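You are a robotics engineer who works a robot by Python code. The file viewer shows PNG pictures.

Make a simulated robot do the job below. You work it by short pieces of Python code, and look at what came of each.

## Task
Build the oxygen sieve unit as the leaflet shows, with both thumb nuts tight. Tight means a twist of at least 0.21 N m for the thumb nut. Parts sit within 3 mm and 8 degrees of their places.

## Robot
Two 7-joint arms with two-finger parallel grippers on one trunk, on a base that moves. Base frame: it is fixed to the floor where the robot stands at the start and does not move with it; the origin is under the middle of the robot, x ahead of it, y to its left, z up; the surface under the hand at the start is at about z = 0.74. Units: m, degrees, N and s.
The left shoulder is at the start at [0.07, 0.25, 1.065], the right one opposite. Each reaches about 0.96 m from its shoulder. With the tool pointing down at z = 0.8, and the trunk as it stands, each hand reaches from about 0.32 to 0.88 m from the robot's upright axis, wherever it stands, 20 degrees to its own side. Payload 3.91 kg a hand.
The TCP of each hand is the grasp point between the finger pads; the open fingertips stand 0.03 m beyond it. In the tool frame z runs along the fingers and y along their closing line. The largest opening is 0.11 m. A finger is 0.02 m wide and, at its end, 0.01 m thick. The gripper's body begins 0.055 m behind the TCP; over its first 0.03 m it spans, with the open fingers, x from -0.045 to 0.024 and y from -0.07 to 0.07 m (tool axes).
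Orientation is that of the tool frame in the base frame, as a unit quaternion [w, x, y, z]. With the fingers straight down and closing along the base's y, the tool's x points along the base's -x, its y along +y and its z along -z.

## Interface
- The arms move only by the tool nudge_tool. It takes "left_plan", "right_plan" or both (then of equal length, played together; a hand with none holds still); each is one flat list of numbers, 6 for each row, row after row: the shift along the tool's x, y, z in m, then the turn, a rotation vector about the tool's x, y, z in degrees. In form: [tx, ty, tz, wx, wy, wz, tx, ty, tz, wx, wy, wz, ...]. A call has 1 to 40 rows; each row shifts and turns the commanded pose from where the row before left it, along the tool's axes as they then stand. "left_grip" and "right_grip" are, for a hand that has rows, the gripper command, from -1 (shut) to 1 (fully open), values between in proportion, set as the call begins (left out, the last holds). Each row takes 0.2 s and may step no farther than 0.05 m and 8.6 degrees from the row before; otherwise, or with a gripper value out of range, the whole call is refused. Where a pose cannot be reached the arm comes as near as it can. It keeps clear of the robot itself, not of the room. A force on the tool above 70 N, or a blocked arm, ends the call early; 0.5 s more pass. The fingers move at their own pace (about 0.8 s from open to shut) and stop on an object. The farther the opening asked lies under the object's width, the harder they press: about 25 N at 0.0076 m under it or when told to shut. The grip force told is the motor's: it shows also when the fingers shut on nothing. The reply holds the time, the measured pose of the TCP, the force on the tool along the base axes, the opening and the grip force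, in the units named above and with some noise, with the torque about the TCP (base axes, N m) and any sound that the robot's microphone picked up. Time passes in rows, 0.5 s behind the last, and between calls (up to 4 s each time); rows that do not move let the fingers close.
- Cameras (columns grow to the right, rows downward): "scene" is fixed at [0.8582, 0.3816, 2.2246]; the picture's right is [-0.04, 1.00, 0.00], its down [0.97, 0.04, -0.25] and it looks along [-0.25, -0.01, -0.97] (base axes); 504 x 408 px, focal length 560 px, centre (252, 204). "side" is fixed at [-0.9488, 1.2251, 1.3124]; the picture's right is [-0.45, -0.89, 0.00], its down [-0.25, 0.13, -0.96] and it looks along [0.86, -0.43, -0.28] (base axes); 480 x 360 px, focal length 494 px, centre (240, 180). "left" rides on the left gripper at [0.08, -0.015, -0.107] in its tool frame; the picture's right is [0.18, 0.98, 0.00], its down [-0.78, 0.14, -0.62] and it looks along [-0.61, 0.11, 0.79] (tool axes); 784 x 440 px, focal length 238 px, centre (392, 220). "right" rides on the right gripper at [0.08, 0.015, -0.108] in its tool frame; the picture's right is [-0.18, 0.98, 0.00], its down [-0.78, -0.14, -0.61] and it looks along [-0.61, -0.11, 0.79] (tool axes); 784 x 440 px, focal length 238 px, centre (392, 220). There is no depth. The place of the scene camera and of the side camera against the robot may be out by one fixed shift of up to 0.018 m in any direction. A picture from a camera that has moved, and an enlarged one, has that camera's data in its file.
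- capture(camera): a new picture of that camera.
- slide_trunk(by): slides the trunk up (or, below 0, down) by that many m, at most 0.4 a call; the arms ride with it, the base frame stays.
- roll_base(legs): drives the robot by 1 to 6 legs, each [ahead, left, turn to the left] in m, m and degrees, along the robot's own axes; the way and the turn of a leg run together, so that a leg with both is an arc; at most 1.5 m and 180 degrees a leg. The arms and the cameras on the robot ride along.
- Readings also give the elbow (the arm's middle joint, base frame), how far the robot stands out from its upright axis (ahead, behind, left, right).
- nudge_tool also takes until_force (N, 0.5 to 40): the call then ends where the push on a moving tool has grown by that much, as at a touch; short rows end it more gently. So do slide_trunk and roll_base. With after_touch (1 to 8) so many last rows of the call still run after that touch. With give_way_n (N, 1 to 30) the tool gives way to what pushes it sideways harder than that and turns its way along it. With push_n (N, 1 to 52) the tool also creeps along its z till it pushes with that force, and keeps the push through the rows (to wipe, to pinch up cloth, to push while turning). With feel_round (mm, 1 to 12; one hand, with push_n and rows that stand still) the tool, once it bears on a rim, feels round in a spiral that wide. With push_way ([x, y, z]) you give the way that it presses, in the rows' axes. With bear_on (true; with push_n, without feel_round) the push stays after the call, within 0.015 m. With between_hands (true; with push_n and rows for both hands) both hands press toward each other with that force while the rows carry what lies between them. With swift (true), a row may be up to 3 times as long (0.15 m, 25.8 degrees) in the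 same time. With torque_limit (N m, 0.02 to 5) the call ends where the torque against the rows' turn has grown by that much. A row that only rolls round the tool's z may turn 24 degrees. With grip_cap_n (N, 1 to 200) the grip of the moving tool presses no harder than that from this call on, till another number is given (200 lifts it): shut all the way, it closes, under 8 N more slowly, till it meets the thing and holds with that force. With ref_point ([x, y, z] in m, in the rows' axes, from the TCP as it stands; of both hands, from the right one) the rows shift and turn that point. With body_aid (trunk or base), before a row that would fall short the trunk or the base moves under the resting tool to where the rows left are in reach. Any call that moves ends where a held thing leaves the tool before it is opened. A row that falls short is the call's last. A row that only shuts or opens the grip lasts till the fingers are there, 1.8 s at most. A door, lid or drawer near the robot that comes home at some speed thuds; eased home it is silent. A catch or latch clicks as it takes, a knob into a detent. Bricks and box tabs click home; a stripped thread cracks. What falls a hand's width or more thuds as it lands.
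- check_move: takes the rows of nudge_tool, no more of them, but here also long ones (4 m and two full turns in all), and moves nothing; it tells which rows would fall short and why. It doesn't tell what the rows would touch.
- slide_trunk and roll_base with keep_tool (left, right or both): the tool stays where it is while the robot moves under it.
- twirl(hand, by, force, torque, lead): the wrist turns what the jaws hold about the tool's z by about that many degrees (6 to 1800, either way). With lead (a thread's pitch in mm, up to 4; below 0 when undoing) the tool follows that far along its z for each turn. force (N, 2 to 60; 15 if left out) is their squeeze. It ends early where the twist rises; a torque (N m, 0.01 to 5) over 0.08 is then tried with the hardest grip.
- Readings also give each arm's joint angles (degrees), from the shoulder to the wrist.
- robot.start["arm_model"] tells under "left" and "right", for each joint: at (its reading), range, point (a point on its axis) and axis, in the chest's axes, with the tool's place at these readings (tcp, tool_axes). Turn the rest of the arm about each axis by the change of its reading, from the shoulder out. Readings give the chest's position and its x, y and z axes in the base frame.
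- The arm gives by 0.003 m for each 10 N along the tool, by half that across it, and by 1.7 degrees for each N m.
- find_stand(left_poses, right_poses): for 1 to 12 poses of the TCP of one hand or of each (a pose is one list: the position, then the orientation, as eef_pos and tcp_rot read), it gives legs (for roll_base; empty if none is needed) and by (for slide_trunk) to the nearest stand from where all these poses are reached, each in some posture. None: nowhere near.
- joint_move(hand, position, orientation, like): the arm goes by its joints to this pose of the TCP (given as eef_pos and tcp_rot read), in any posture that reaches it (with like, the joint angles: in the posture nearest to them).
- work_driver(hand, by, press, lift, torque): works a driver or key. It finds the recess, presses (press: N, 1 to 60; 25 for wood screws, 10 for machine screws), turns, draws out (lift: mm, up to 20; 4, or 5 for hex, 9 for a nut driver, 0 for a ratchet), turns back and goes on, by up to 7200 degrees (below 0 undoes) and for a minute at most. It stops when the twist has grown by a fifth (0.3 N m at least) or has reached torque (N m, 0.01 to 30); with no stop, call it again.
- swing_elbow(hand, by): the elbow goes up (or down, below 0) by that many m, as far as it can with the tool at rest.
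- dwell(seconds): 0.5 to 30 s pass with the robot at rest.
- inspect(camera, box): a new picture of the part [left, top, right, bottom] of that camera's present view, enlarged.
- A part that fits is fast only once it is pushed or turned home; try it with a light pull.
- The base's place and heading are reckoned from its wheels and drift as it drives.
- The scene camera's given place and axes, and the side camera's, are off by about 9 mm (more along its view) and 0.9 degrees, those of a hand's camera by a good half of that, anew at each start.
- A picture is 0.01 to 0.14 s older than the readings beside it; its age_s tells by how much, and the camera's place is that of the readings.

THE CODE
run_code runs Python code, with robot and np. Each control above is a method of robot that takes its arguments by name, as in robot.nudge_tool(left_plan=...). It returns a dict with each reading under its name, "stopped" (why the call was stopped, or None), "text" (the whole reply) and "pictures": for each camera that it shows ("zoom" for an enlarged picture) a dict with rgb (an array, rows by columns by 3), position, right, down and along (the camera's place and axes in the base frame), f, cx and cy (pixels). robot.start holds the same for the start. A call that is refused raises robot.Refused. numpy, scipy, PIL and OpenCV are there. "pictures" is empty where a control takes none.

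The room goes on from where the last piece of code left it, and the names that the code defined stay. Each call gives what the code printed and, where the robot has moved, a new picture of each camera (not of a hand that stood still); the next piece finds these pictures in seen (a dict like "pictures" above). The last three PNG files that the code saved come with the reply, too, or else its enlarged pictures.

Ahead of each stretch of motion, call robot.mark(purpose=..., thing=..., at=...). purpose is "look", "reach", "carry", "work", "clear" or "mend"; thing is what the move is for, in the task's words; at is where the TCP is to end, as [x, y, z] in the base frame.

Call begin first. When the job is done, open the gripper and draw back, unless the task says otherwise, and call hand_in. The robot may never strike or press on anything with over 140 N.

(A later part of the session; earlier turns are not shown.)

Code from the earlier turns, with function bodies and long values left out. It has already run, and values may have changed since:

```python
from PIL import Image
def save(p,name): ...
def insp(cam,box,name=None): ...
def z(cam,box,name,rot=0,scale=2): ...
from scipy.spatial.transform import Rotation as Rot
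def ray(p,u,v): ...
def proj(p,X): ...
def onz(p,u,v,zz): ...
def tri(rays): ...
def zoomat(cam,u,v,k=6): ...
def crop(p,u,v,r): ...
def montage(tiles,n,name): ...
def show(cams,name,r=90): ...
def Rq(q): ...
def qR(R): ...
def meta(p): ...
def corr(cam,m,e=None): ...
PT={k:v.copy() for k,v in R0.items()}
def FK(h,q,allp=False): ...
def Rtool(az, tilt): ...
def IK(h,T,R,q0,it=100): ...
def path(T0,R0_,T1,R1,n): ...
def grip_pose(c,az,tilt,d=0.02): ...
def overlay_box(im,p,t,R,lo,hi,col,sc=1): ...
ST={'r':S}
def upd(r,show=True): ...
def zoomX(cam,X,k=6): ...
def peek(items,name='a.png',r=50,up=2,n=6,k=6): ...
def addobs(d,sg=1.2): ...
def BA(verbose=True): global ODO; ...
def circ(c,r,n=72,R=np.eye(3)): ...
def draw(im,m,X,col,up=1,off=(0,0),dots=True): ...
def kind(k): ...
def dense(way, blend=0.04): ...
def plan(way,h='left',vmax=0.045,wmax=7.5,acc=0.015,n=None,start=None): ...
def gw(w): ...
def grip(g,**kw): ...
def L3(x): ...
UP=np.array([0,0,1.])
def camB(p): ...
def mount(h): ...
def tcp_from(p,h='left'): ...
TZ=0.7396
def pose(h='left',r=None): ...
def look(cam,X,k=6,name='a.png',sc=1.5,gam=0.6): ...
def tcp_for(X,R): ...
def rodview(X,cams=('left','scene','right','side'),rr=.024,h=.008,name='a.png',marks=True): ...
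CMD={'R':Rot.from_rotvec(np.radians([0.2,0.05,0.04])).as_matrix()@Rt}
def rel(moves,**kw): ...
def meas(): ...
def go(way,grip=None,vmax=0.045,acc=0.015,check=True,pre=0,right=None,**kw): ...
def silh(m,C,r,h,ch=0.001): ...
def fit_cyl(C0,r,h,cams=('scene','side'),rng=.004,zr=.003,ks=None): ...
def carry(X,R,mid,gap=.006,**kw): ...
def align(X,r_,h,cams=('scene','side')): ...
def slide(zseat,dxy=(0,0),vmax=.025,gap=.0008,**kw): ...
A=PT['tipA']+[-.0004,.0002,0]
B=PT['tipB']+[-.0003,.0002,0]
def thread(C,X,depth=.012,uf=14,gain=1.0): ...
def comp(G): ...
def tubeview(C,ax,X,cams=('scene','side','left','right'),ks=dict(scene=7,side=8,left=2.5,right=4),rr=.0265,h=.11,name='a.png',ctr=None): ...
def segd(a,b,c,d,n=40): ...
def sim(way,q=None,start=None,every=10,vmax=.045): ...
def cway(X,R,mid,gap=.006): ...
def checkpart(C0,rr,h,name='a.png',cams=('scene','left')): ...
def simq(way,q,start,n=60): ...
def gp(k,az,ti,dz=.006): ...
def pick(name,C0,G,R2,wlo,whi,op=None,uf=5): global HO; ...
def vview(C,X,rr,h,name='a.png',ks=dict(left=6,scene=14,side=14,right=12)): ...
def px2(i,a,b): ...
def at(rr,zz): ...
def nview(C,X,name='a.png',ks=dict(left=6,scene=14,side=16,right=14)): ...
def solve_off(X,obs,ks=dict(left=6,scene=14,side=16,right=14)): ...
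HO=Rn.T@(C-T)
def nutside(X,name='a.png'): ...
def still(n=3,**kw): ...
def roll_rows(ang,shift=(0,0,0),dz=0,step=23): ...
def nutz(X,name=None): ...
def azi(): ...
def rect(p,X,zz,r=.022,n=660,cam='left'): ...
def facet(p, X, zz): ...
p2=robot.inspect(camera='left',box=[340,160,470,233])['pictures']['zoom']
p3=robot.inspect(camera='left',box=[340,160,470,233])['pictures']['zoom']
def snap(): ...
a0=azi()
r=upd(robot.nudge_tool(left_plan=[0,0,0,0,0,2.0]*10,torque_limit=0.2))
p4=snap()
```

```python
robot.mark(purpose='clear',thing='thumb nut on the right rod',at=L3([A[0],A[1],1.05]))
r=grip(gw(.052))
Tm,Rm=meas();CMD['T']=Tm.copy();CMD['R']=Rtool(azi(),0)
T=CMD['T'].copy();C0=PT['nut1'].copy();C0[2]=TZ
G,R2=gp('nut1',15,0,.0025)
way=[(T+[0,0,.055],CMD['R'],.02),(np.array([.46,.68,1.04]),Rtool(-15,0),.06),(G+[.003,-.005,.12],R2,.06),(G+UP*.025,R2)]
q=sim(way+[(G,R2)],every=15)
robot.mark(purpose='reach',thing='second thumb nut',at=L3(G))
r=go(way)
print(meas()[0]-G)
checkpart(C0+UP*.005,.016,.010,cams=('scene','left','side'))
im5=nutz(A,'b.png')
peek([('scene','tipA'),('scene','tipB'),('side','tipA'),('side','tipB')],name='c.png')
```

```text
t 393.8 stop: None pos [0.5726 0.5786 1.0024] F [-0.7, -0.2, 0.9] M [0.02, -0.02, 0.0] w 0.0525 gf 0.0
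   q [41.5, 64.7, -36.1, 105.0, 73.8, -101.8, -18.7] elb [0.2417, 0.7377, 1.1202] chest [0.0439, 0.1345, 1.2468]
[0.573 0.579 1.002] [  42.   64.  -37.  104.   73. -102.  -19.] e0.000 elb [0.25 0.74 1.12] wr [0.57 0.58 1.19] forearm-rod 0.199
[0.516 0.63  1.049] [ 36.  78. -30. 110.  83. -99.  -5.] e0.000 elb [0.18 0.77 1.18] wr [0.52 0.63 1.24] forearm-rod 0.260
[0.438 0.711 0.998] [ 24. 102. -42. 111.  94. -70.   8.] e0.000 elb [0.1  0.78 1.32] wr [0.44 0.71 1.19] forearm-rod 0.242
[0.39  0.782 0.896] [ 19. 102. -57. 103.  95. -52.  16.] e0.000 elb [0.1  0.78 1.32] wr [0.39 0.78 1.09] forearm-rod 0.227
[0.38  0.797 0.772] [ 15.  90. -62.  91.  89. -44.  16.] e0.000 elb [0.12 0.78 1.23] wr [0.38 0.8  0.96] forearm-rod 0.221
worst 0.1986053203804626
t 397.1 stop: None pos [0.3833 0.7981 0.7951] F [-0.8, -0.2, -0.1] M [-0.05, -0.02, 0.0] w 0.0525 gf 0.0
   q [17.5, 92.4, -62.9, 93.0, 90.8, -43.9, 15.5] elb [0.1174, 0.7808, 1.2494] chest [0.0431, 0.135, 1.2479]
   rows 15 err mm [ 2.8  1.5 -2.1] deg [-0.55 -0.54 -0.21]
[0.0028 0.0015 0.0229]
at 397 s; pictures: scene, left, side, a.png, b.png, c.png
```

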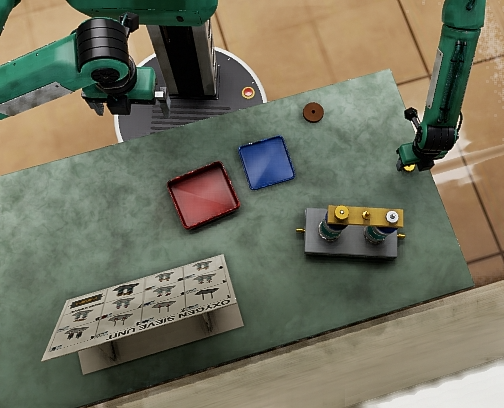

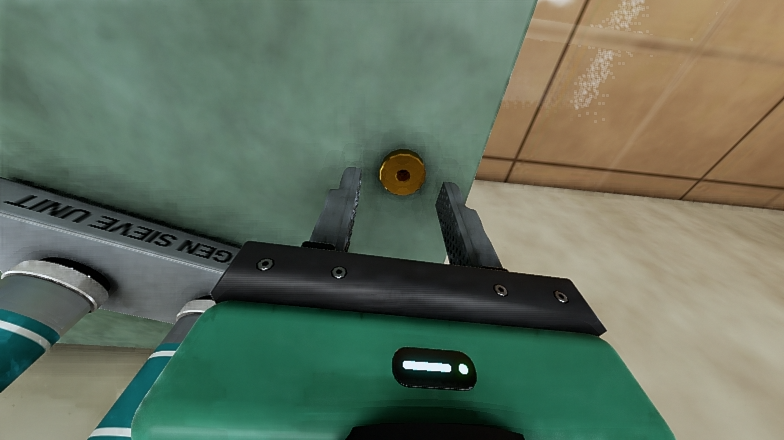

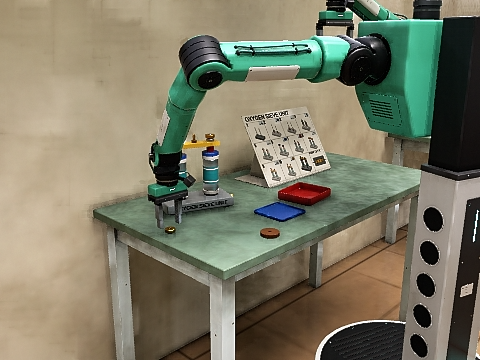

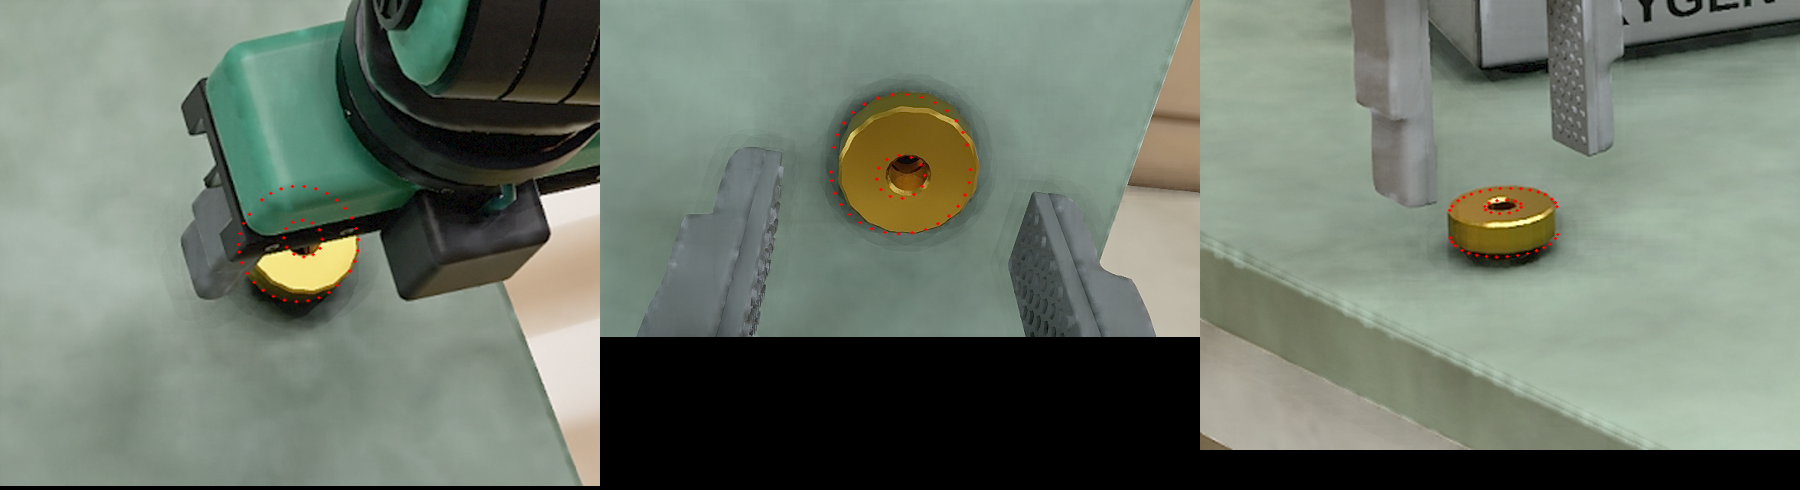

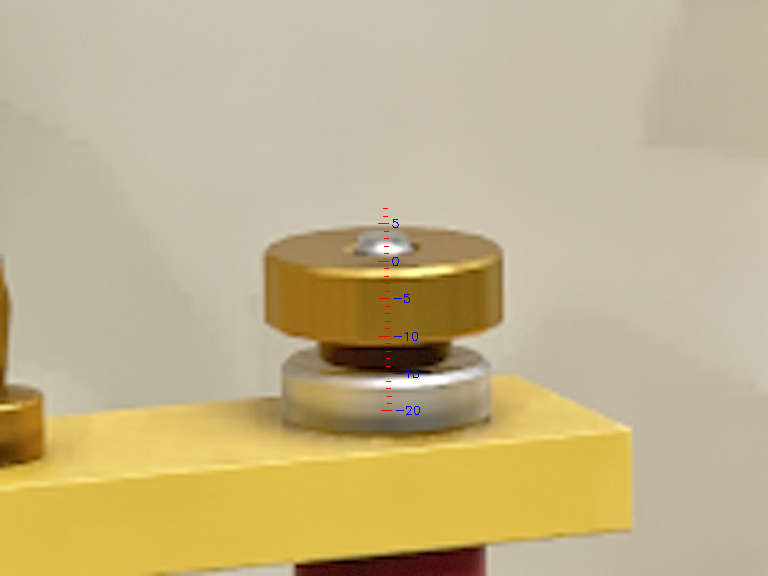

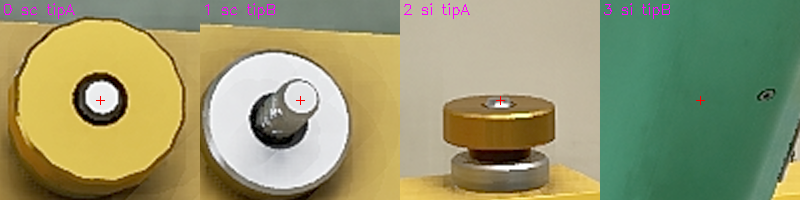

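```python
CMD['R']=Rot.from_rotvec(np.radians([-.55,-.25,0])).as_matrix()@CMD['R']
pick('second thumb nut',C0,G,R2,.028,.035)
print(meas())
```

```text
t 398.5 stop: None pos [0.3794 0.7966 0.7705] F [0.2, -0.3, 0.4] M [0.02, 0.02, -0.02] w 0.0525 gf 0.0
   q [16.5, 90.1, -63.7, 91.2, 88.7, -42.3, 16.5] elb [0.1226, 0.7831, 1.2366] chest [0.0432, 0.1349, 1.2479]
   rows 3 err mm [ 0.8  0.6 -3.8] deg [-0.06 -0.39 -0.34]
t 399.5 stop: None pos [0.3796 0.7956 0.7714] F [0.7, 0.6, -1.1] M [0.01, -0.02, 0.01] w 0.0306 gf 24.8
   q [16.5, 90.0, -63.5, 91.4, 88.1, -42.7, 17.1] elb [0.1251, 0.7815, 1.2304] chest [0.0432, 0.1349, 1.2478]
HO [-0.0007  0.0009  0.0317]
(array([0.3798, 0.7959, 0.7713]), array([[-0.9672, -0.2541,  0.0043],
       [-0.2541,  0.9672,  0.0035],
       [-0.005 ,  0.0023, -1.    ]]))
at 400 s; pictures: scene, left, side
```

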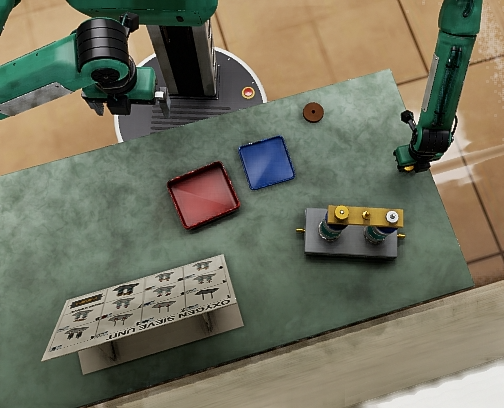

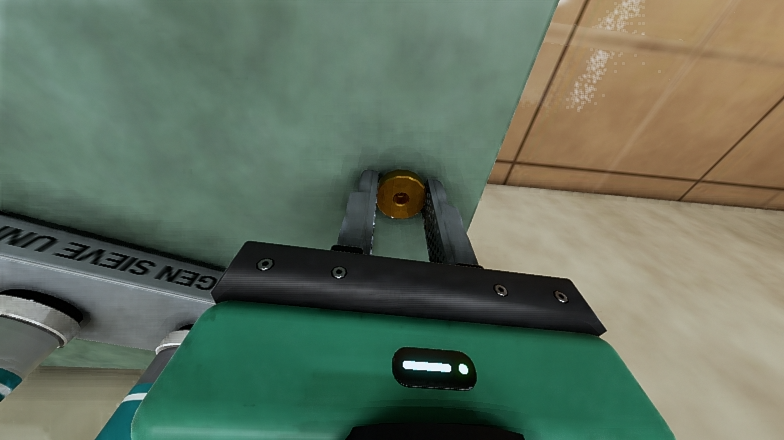

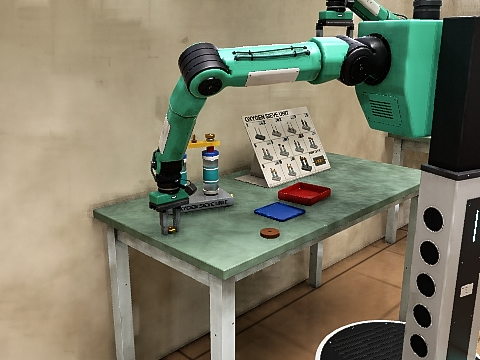

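```python
X=B.copy();T=CMD['T'].copy()
Rn=Rtool(130,0)
way=cway(X,Rn,[(T+[0,0,.10],Rtool(25,0),0.04),(np.array([0.46,0.755,1.075]),Rtool(90,0),0.06)],gap=.005)
print([ (w[0].round(4)) for w in way])
sim(way,every=2)
```

```text
[array([0.3783, 0.796 , 0.8727]), array([0.46 , 0.755, 1.075]), array([0.5768, 0.6938, 1.0717]), array([0.5768, 0.6938, 1.0267])]
[0.378 0.796 0.773] [ 17.  90. -63.  91.  89. -43.  17.] e0.000 elb [0.12 0.78 1.23] wr [0.38 0.8  0.96] forearm-rod 0.223
[0.378 0.796 0.789] [ 17.  92. -63.  93.  90. -44.  18.] e0.000 elb [0.12 0.78 1.24] wr [0.38 0.8  0.98] forearm-rod 0.223
[0.378 0.796 0.806] [ 17.  94. -63.  94.  91. -45.  20.] e0.000 elb [0.12 0.78 1.26] wr [0.38 0.8  1.  ] forearm-rod 0.223
[0.378 0.796 0.822] [ 18.  95. -62.  96.  91. -46.  21.] e0.000 elb [0.11 0.78 1.27] wr [0.38 0.8  1.01] forearm-rod 0.224
[0.378 0.796 0.839] [ 18.  97. -62.  97.  93. -47.  23.] e0.000 elb [0.11 0.78 1.28] wr [0.38 0.8  1.03] forearm-rod 0.226
[0.38  0.795 0.855] [ 19.  99. -61.  99.  94. -48.  24.] e0.000 elb [0.1  0.78 1.29] wr [0.38 0.8  1.05] forearm-rod 0.228
[0.382 0.794 0.871] [ 20. 100. -60. 100.  94. -49.  26.] e0.000 elb [0.1  0.78 1.3 ] wr [0.38 0.79 1.06] forearm-rod 0.230
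[0.386 0.792 0.887] [ 20. 101. -59. 101.  95. -51.  31.] e0.000 elb [0.1  0.78 1.31] wr [0.39 0.79 1.08] forearm-rod 0.232
[0.391 0.79  0.903] [ 21. 102. -58. 102.  96. -53.  36.] e0.000 elb [0.1  0.78 1.32] wr [0.39 0.79 1.09] forearm-rod 0.233
[0.397 0.787 0.918] [ 22. 103. -56. 102.  96. -55.  41.] e0.000 elb [0.09 0.78 1.32] wr [0.4  0.79 1.11] forearm-rod 0.234
[0.403 0.784 0.933] [ 22. 103. -54. 103.  97. -57.  46.] e0.000 elb [0.09 0.78 1.32] wr [0.4  0.78 1.12] forearm-rod 0.236
[0.409 0.781 0.948] [ 23. 104. -53. 103.  97. -59.  52.] e0.000 elb [0.09 0.78 1.33] wr [0.41 0.78 1.14] forearm-rod 0.240
[0.415 0.778 0.963] [ 23. 104. -51. 104.  97. -61.  57.] e0.000 elb [0.09 0.77 1.33] wr [0.41 0.78 1.15] forearm-rod 0.244
[0.421 0.775 0.978] [ 24. 104. -49. 104.  98. -64.  62.] e0.000 elb [0.09 0.77 1.33] wr [0.42 0.77 1.17] forearm-rod 0.250
[0.427 0.771 0.994] [ 24. 104. -47. 104.  98. -66.  68.] e0.000 elb [0.09 0.77 1.33] wr [0.43 0.77 1.18] forearm-rod 0.256
[0.433 0.768 1.009] [ 24. 104. -44. 104.  99. -68.  73.] e0.000 elb [0.09 0.77 1.33] wr [0.43 0.77 1.2 ] forearm-rod 0.264
[0.439 0.765 1.024] [ 25. 104. -42. 104.  99. -71.  78.] e0.000 elb [0.09 0.77 1.33] wr [0.44 0.77 1.21] forearm-rod 0.272
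[0.446 0.762 1.037] [ 25. 103. -39. 104.  99. -74.  84.] e0.000 elb [0.09 0.77 1.33] wr [0.45 0.76 1.23] forearm-rod 0.279
[0.455 0.758 1.049] [ 25. 102. -37. 103.  98. -77.  89.] e0.000 elb [0.09 0.78 1.32] wr [0.45 0.76 1.24] forearm-rod 0.284
[0.464 0.753 1.058] [ 25. 100. -33. 103.  97. -80.  95.] e0.000 elb [0.1  0.78 1.31] wr [0.46 0.75 1.25] forearm-rod 0.287
[0.475 0.747 1.065] [ 25.  98. -30. 102.  96. -84. 101.] e0.000 elb [0.11 0.78 1.29] wr [0.47 0.75 1.26] forearm-rod 0.289
[0.486 0.741 1.07 ] [ 25.  94. -26. 101.  93. -88. 108.] e0.000 elb [0.12 0.78 1.27] wr [0.49 0.74 1.26] forearm-rod 0.289
[0.499 0.734 1.073] [ 26.  89. -23. 100.  90. -93. 114.] e0.000 elb [0.13 0.78 1.24] wr [0.5  0.73 1.26] forearm-rod 0.286
[0.514 0.727 1.073] [ 29.  84. -22.  99.  86. -98. 120.] e0.000 elb [0.15 0.78 1.21] wr [0.51 0.73 1.26] forearm-rod 0.282
[0.528 0.719 1.073] [  32.   79.  -22.   98.   82. -102.  125.] e0.000 elb [0.17 0.77 1.19] wr [0.53 0.72 1.26] forearm-rod 0.278
[0.543 0.712 1.073] [  36.   75.  -23.   96.   79. -105.  131.] e0.000 elb [0.19 0.77 1.17] wr [0.54 0.71 1.26] forearm-rod 0.273
[0.558 0.704 1.072] [  39.   72.  -24.   95.   77. -107.  136.] e0.000 elb [0.21 0.76 1.16] wr [0.56 0.7  1.26] forearm-rod 0.267
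[0.57  0.697 1.069] [  41.   69.  -25.   93.   75. -108.  141.] e0.000 elb [0.22 0.75 1.15] wr [0.57 0.7  1.26] forearm-rod 0.259
[0.576 0.694 1.059] [  41.   68.  -25.   93.   74. -108.  142.] e0.000 elb [0.23 0.75 1.14] wr [0.58 0.69 1.25] forearm-rod 0.248
[0.577 0.694 1.043] [  39.   68.  -25.   93.   73. -106.  142.] e0.000 elb [0.22 0.75 1.14] wr [0.58 0.69 1.23] forearm-rod 0.235
[0.577 0.694 1.027] [  37.   68.  -26.   93.   73. -104.  142.] e0.000 elb [0.22 0.75 1.13] wr [0.58 0.69 1.22] forearm-rod 0.221
worst 0.2208254277121049
at 400 s; pictures: none, as the robot has not moved
```

```python
robot.mark(purpose='carry',thing='second thumb nut',at=L3(tcp_for(X-UP*.0105,Rn)))
r=go(way)
T,R=meas();C=T+R@HO;print('C-X',((C-X)*1000).round(1))
nview(C,X)
```

```text
t 404.0 stop: None pos [0.5774 0.6915 1.0243] F [-0.3, 0.1, -0.6] M [0.03, -0.03, 0.0] w 0.0306 gf 24.9
   q [39.7, 70.7, -30.4, 93.8, 75.5, -101.0, 143.2] elb [0.2132, 0.755, 1.1496] chest [0.0445, 0.1335, 1.2458]
   rows 20 err mm [ 0.5 -2.2 -2.5] deg [ 0.05 -0.37 -0.37]
C-X [ 0.7 -2.1  2.5]
at 404 s; pictures: scene, left, side, a.png
```

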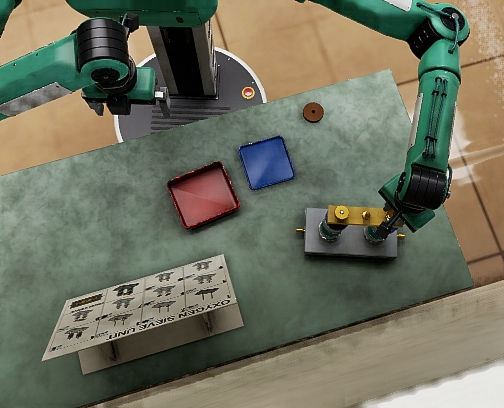

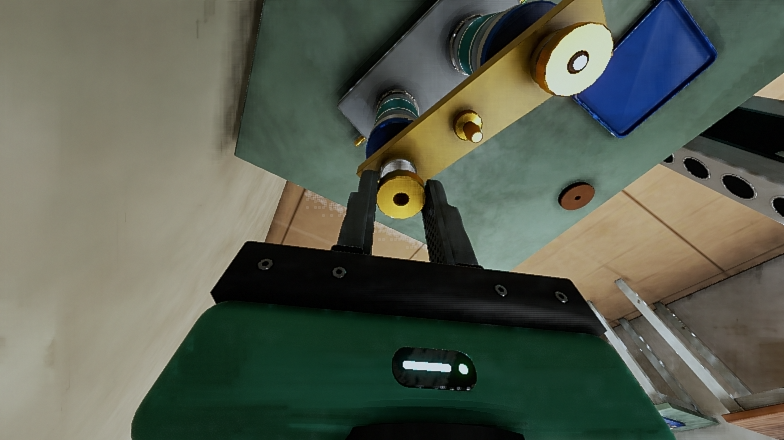

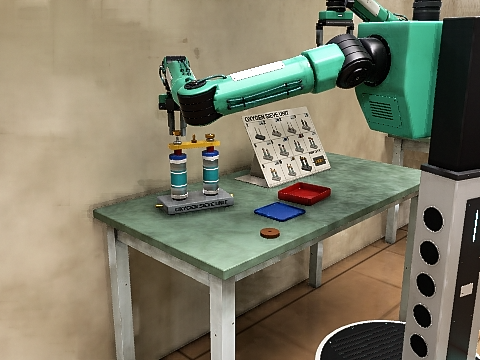

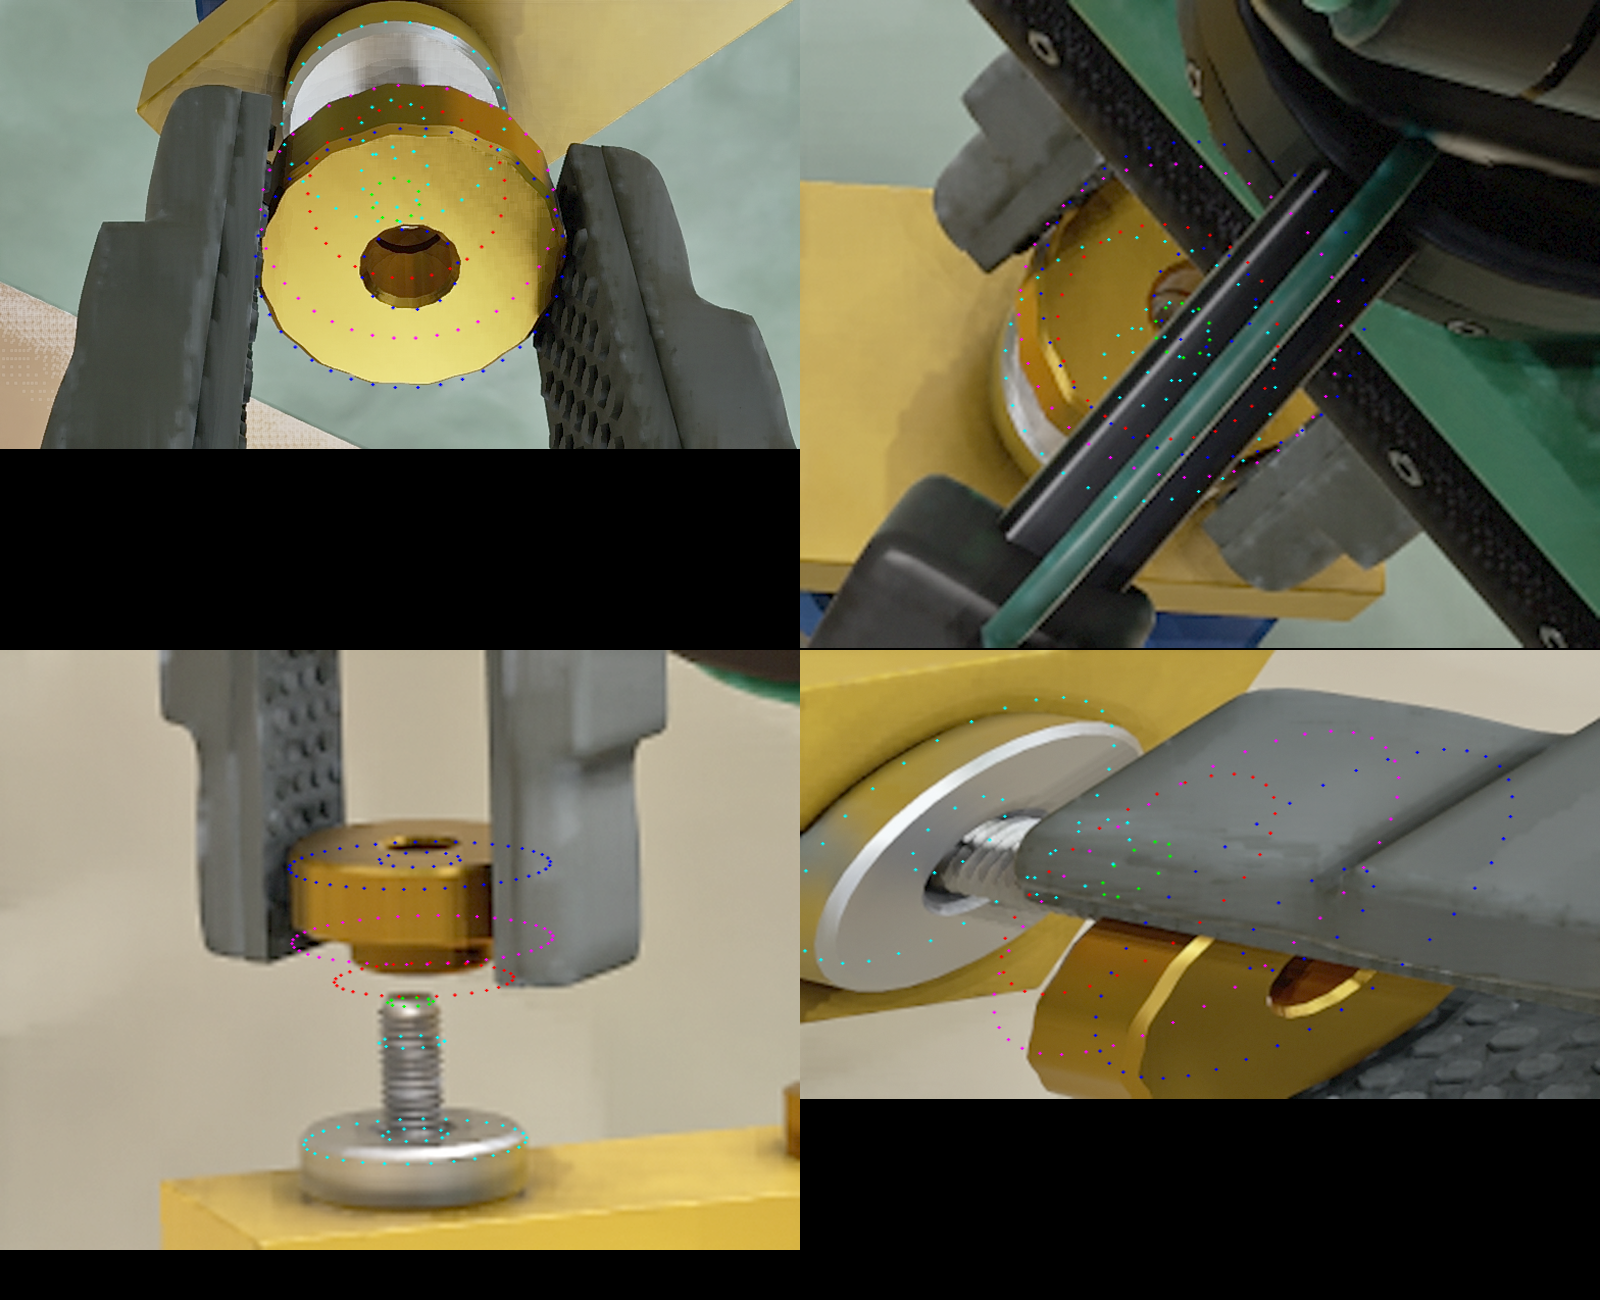

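```python
d=solve_off(X,{'left':(-6,-3),'side':(0,-11),'scene':(-2,None)})
d2=solve_off(X,{'left':(-6,-3),'side':(0,-11),'scene':(-2,None),'right':(0,23)})
Ts=np.mean([pose()[0] for _ in range(5)],0);print('T',T,Ts, 'CMD',CMD['T'])
im,m=look('right',X,14,None,sc=2.0);print(im.shape)
for P,r_,c in[(C+UP*.0143,.016,(0,0,255)),(C+UP*.015,.005,(0,0,255)),(X-UP*.0167,.004,(255,0,0)),(X-UP*.0175,.0137,(255,0,0)),(X,.0028,(0,255,0))]:
    draw(im,m,circ(P,r_,60),c,2.0)
Image.fromarray(im).save('b.png')
```

```text
d mm [ 1.27 -0.39  1.15] res mm [ 0.19 -0.12 -0.11 -0.03  0.12]
d mm [ 1.62 -0.48  1.32] res mm [ 0.04 -0.32 -0.15 -0.26  0.08 -0.08 -0.33]
T [0.5774 0.6917 1.0242] [0.5773 0.6919 1.0241] CMD [0.577  0.6933 1.0261]
(880, 1568, 3)
at 404 s; pictures: b.png
```

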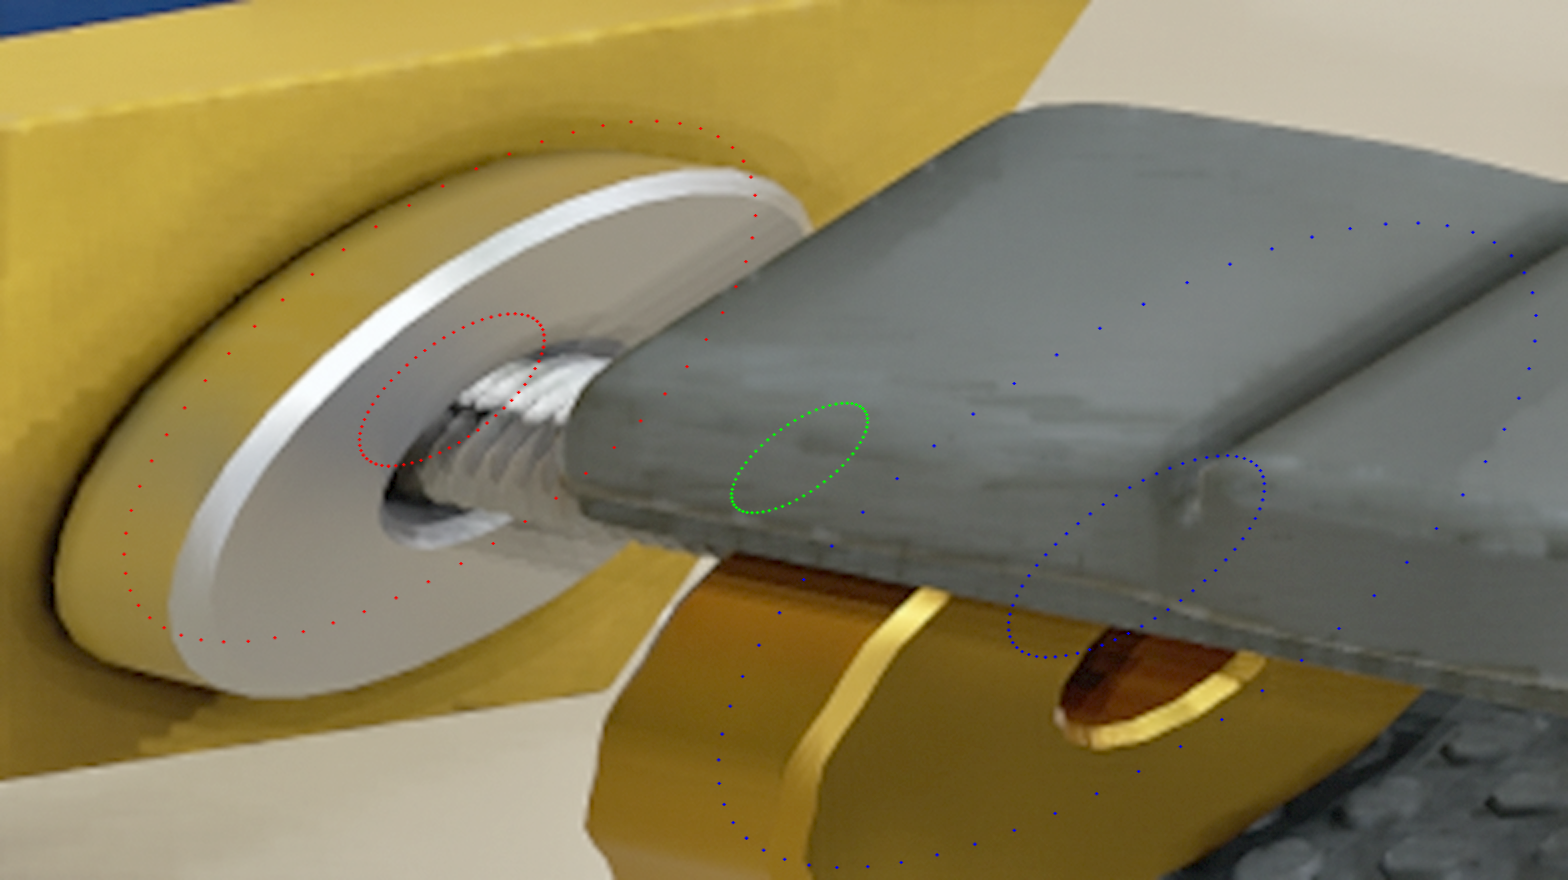

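```python
d=np.array([.0015,-.00045,.0013]);C2=C+d
HO=HO+np.array([(R.T@d)[0],0,(R.T@d)[2]]);print(HO)
r=thread(C2,X,depth=.012,uf=4)
T,R=meas();nview(T+R@HO,X)
```

```text
[0.0006 0.     0.0304]
t 405.2 stop: stopped in row 2 (left hand): the force on the tool changed by as much as was asked; the commanded pose now lies on the row's line, as far along as the tool got pos [0.5757 0.695  1.0201] F [-0.4, 0.2, -1.5] M [0.0, -0.03, -0.03] w 0.0306 gf 24.9
   q [38.9, 71.0, -30.3, 93.8, 75.5, -100.2, 142.9] elb [0.2094, 0.7557, 1.1504] chest [0.0444, 0.1335, 1.2457]
   held bottom - tip [ 0.2 -0.3 -0.6]
at 405 s; pictures: scene, left, side, a.png
```

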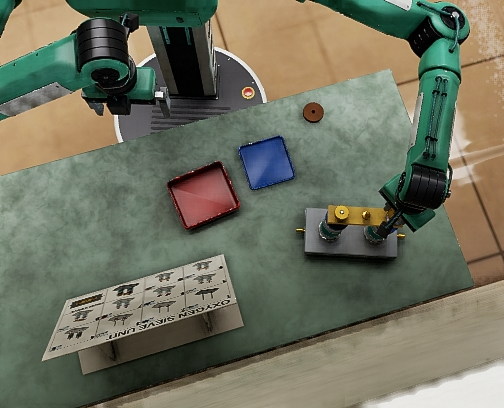

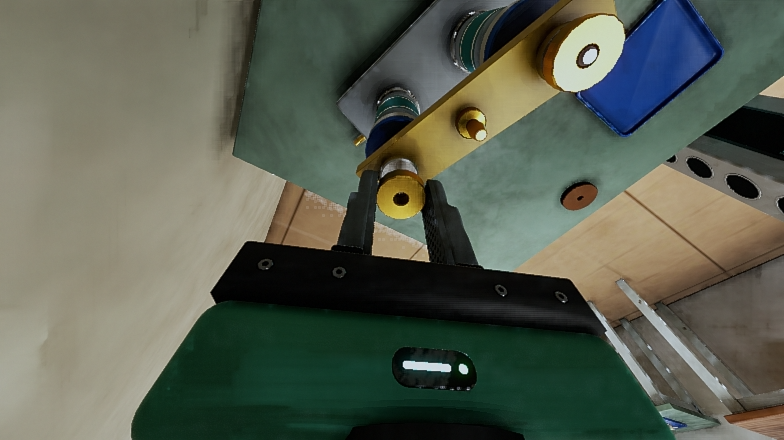

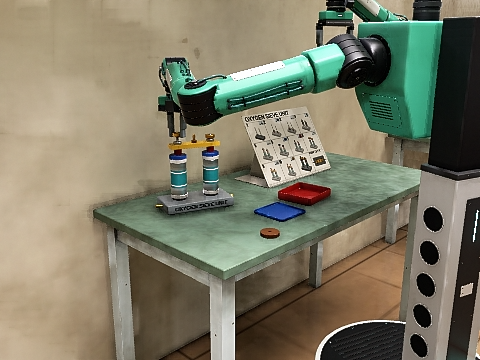

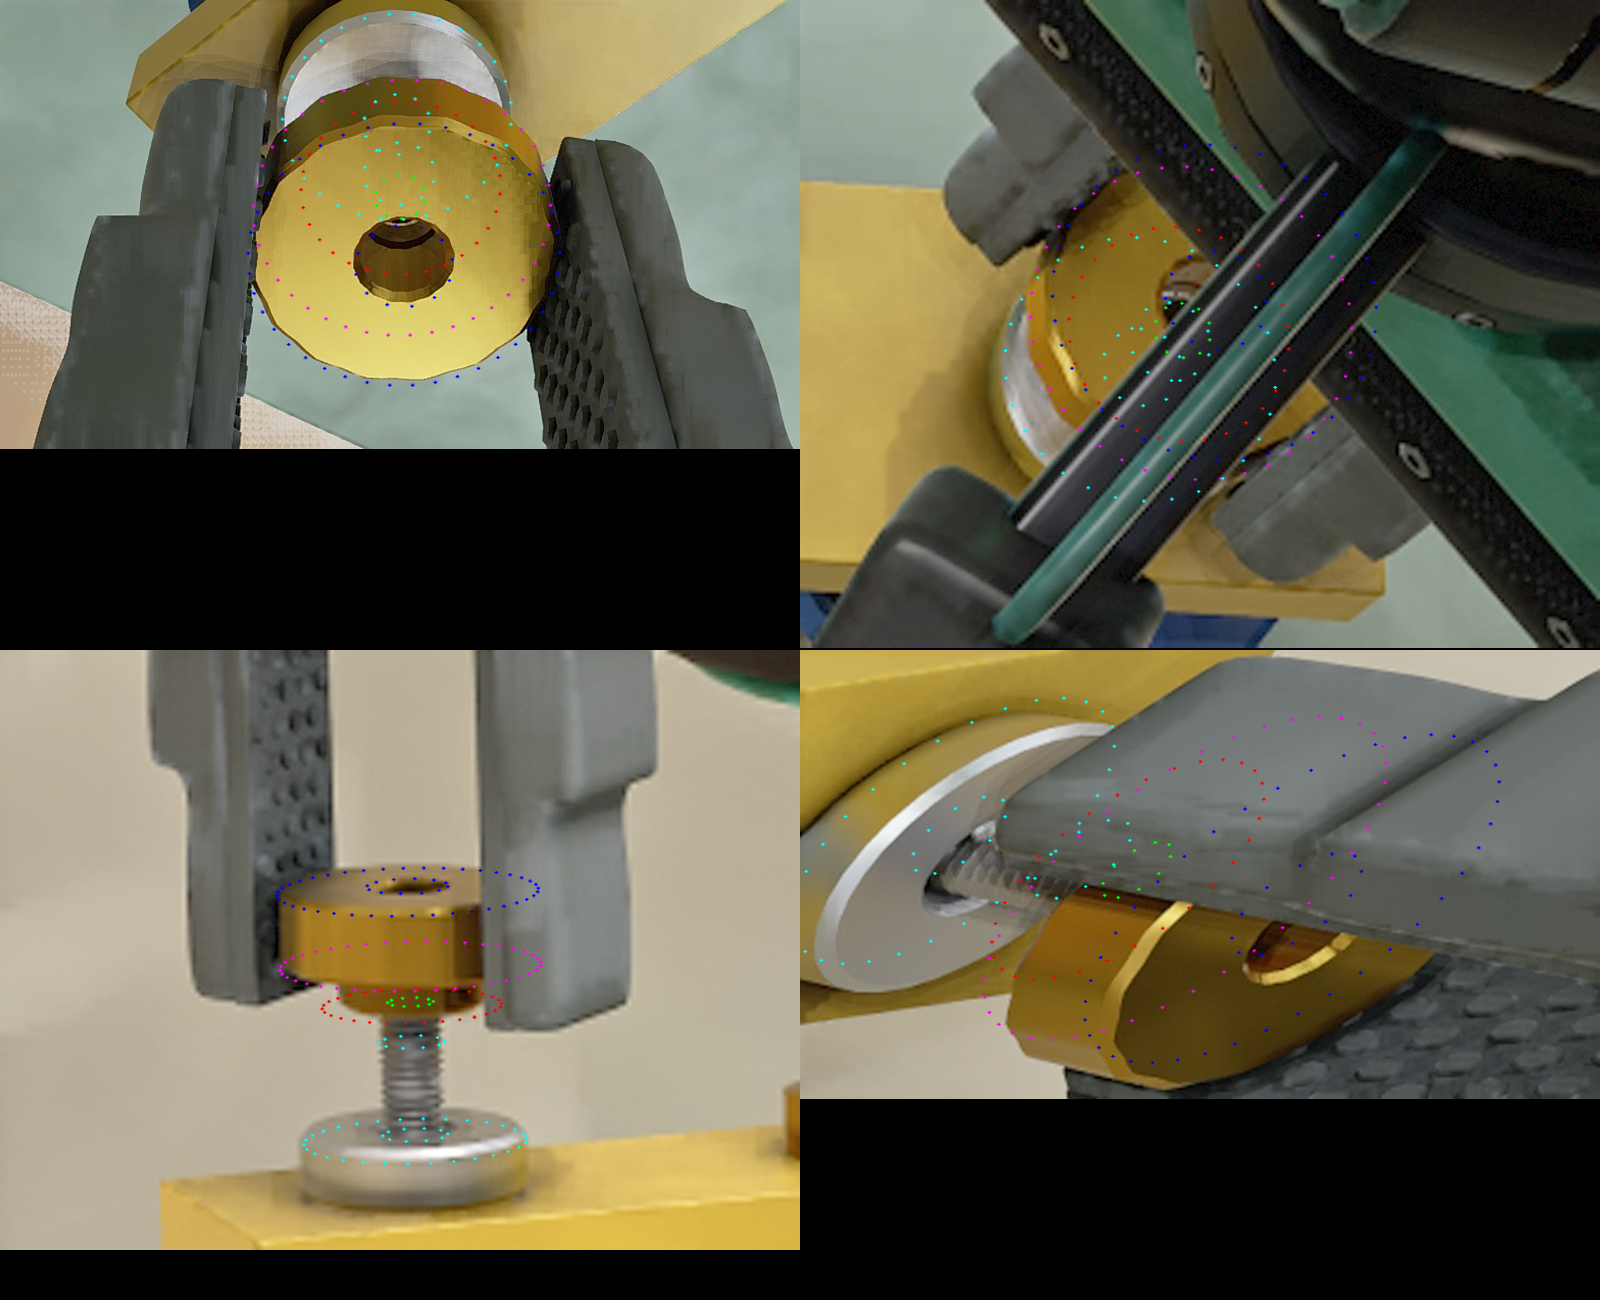

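```python
r=upd(robot.nudge_tool(left_plan=[0,0,.004,0,0,0, 0,0,.0085,0,0,0],until_force=6))
T,R=meas();C=T+R@HO;print('C-X',((C-X)*1000).round(1));CMD['T'][2]=T[2]
nview(C,X)
```

```text
t 406.6 stop: stopped in row 2 (left hand): the force on the tool changed by as much as was asked; the commanded pose now lies on the row's line, as far along as the tool got pos [0.5756 0.6963 1.0078] F [-1.7, -0.4, -1.5] M [-0.02, -0.03, -0.02] w 0.0305 gf 24.5
   q [37.7, 71.0, -30.4, 93.7, 75.3, -98.9, 142.8] elb [0.2096, 0.7591, 1.1467] chest [0.0444, 0.1337, 1.2457]
C-X [  0.2   0.2 -11.6]
at 407 s; pictures: scene, left, side, a.png
```

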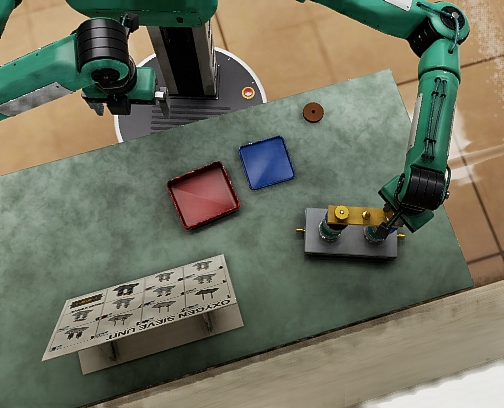

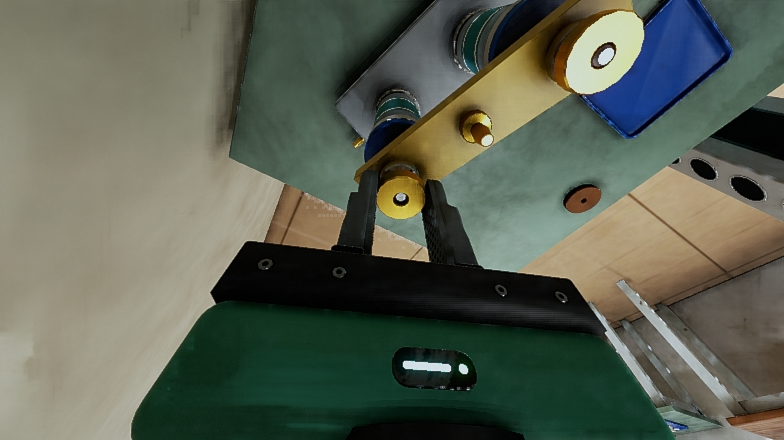

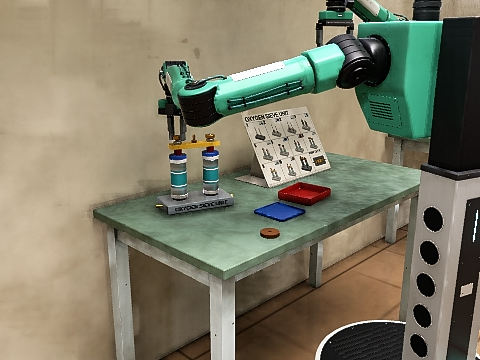

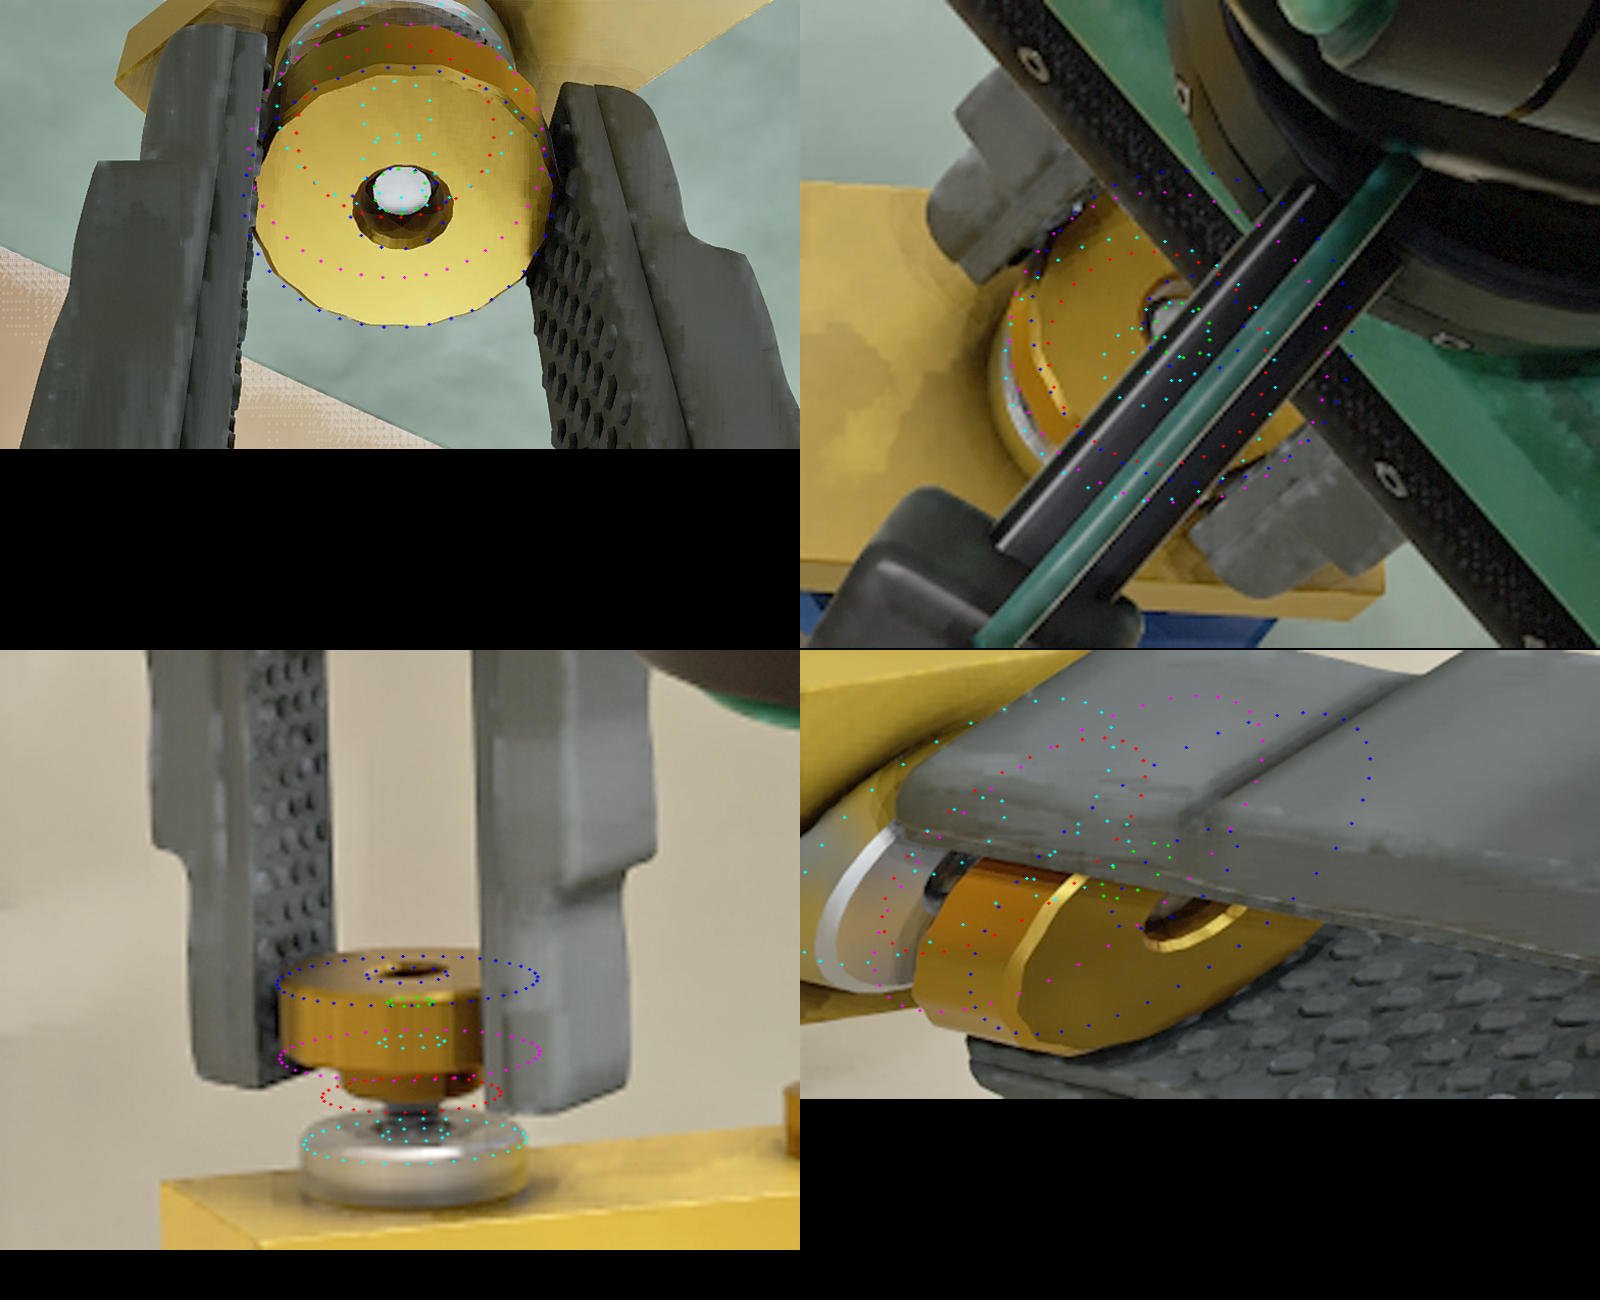

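```python
robot.mark(purpose='work',thing='second thumb nut',at=L3(np.array([X[0],X[1],1.004])))
rows,Rr=roll_rows(295)
t=robot.check_move(left_plan=rows)['text'];print(t)
assert 'every row is in reach' in t
r=upd(robot.nudge_tool(left_plan=rows,push_n=4,torque_limit=0.15,ref_point=[.0005,0,0]))
CMD['R']=Rr
T,R=meas();C=T+R@HO;print('C-X',((C-X)*1000).round(1),'az',azi(R) if True else 0)
montage([nutz(X),nutz(A)],2,'a.png')
```

```text
every row is in reach
t 410.4 stop: None pos [0.5747 0.6949 1.0078] F [-0.9, 2.2, 3.1] M [0.03, 0.0, 0.01] w 0.0304 gf 24.5
   q [44.9, 74.0, -41.2, 93.7, 78.6, -94.9, -151.5] elb [0.208, 0.7618, 1.1687] chest [0.0443, 0.1348, 1.2455]
Traceback (most recent call last):
  File "code108", line 7, in <module>
    T,R=meas();C=T+R@HO;print('C-X',((C-X)*1000).round(1),'az',azi(R) if True else 0)
                                                               ~~~^^^
TypeError: azi() takes 0 positional arguments but 1 was given
at 410 s; pictures: scene, left, side
```

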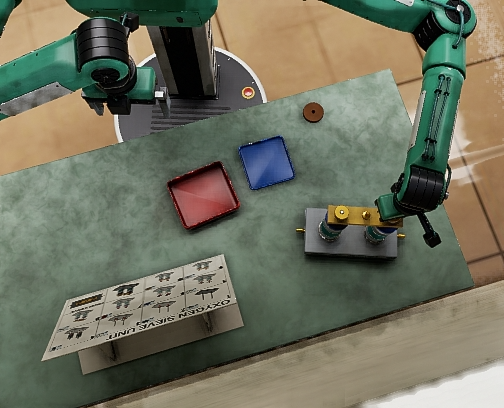

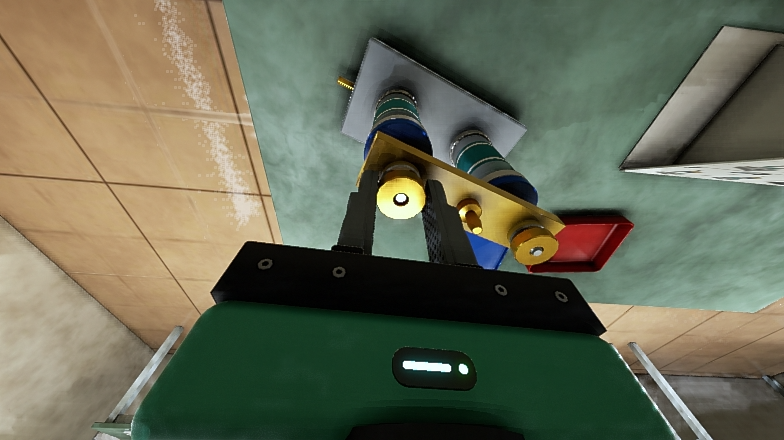

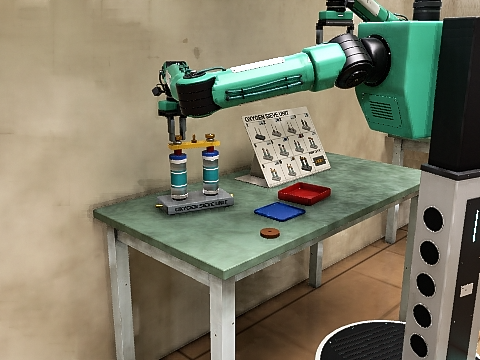

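```python
T,R=meas();C=T+R@HO;print('C-X',((C-X)*1000).round(1),'az',azi(), 'T-X',((T-X)*1000).round(1), 'CMD-X',((CMD['T']-X)*1000).round(1))
print(np.degrees(Rot.from_matrix(R@CMD['R'].T).as_rotvec()).round(2))
montage([nutz(X),nutz(A)],2,'b.png')
nview(C,X)
```

```text
C-X [ -0.7   1.5 -12.6] az -165.6994701846242 T-X [-1.5  1.3 17.8] CMD-X [-1.7  1.5 18.7]
[ 0.06 -0.41 -0.7 ]
at 410 s; pictures: b.png, a.png
```

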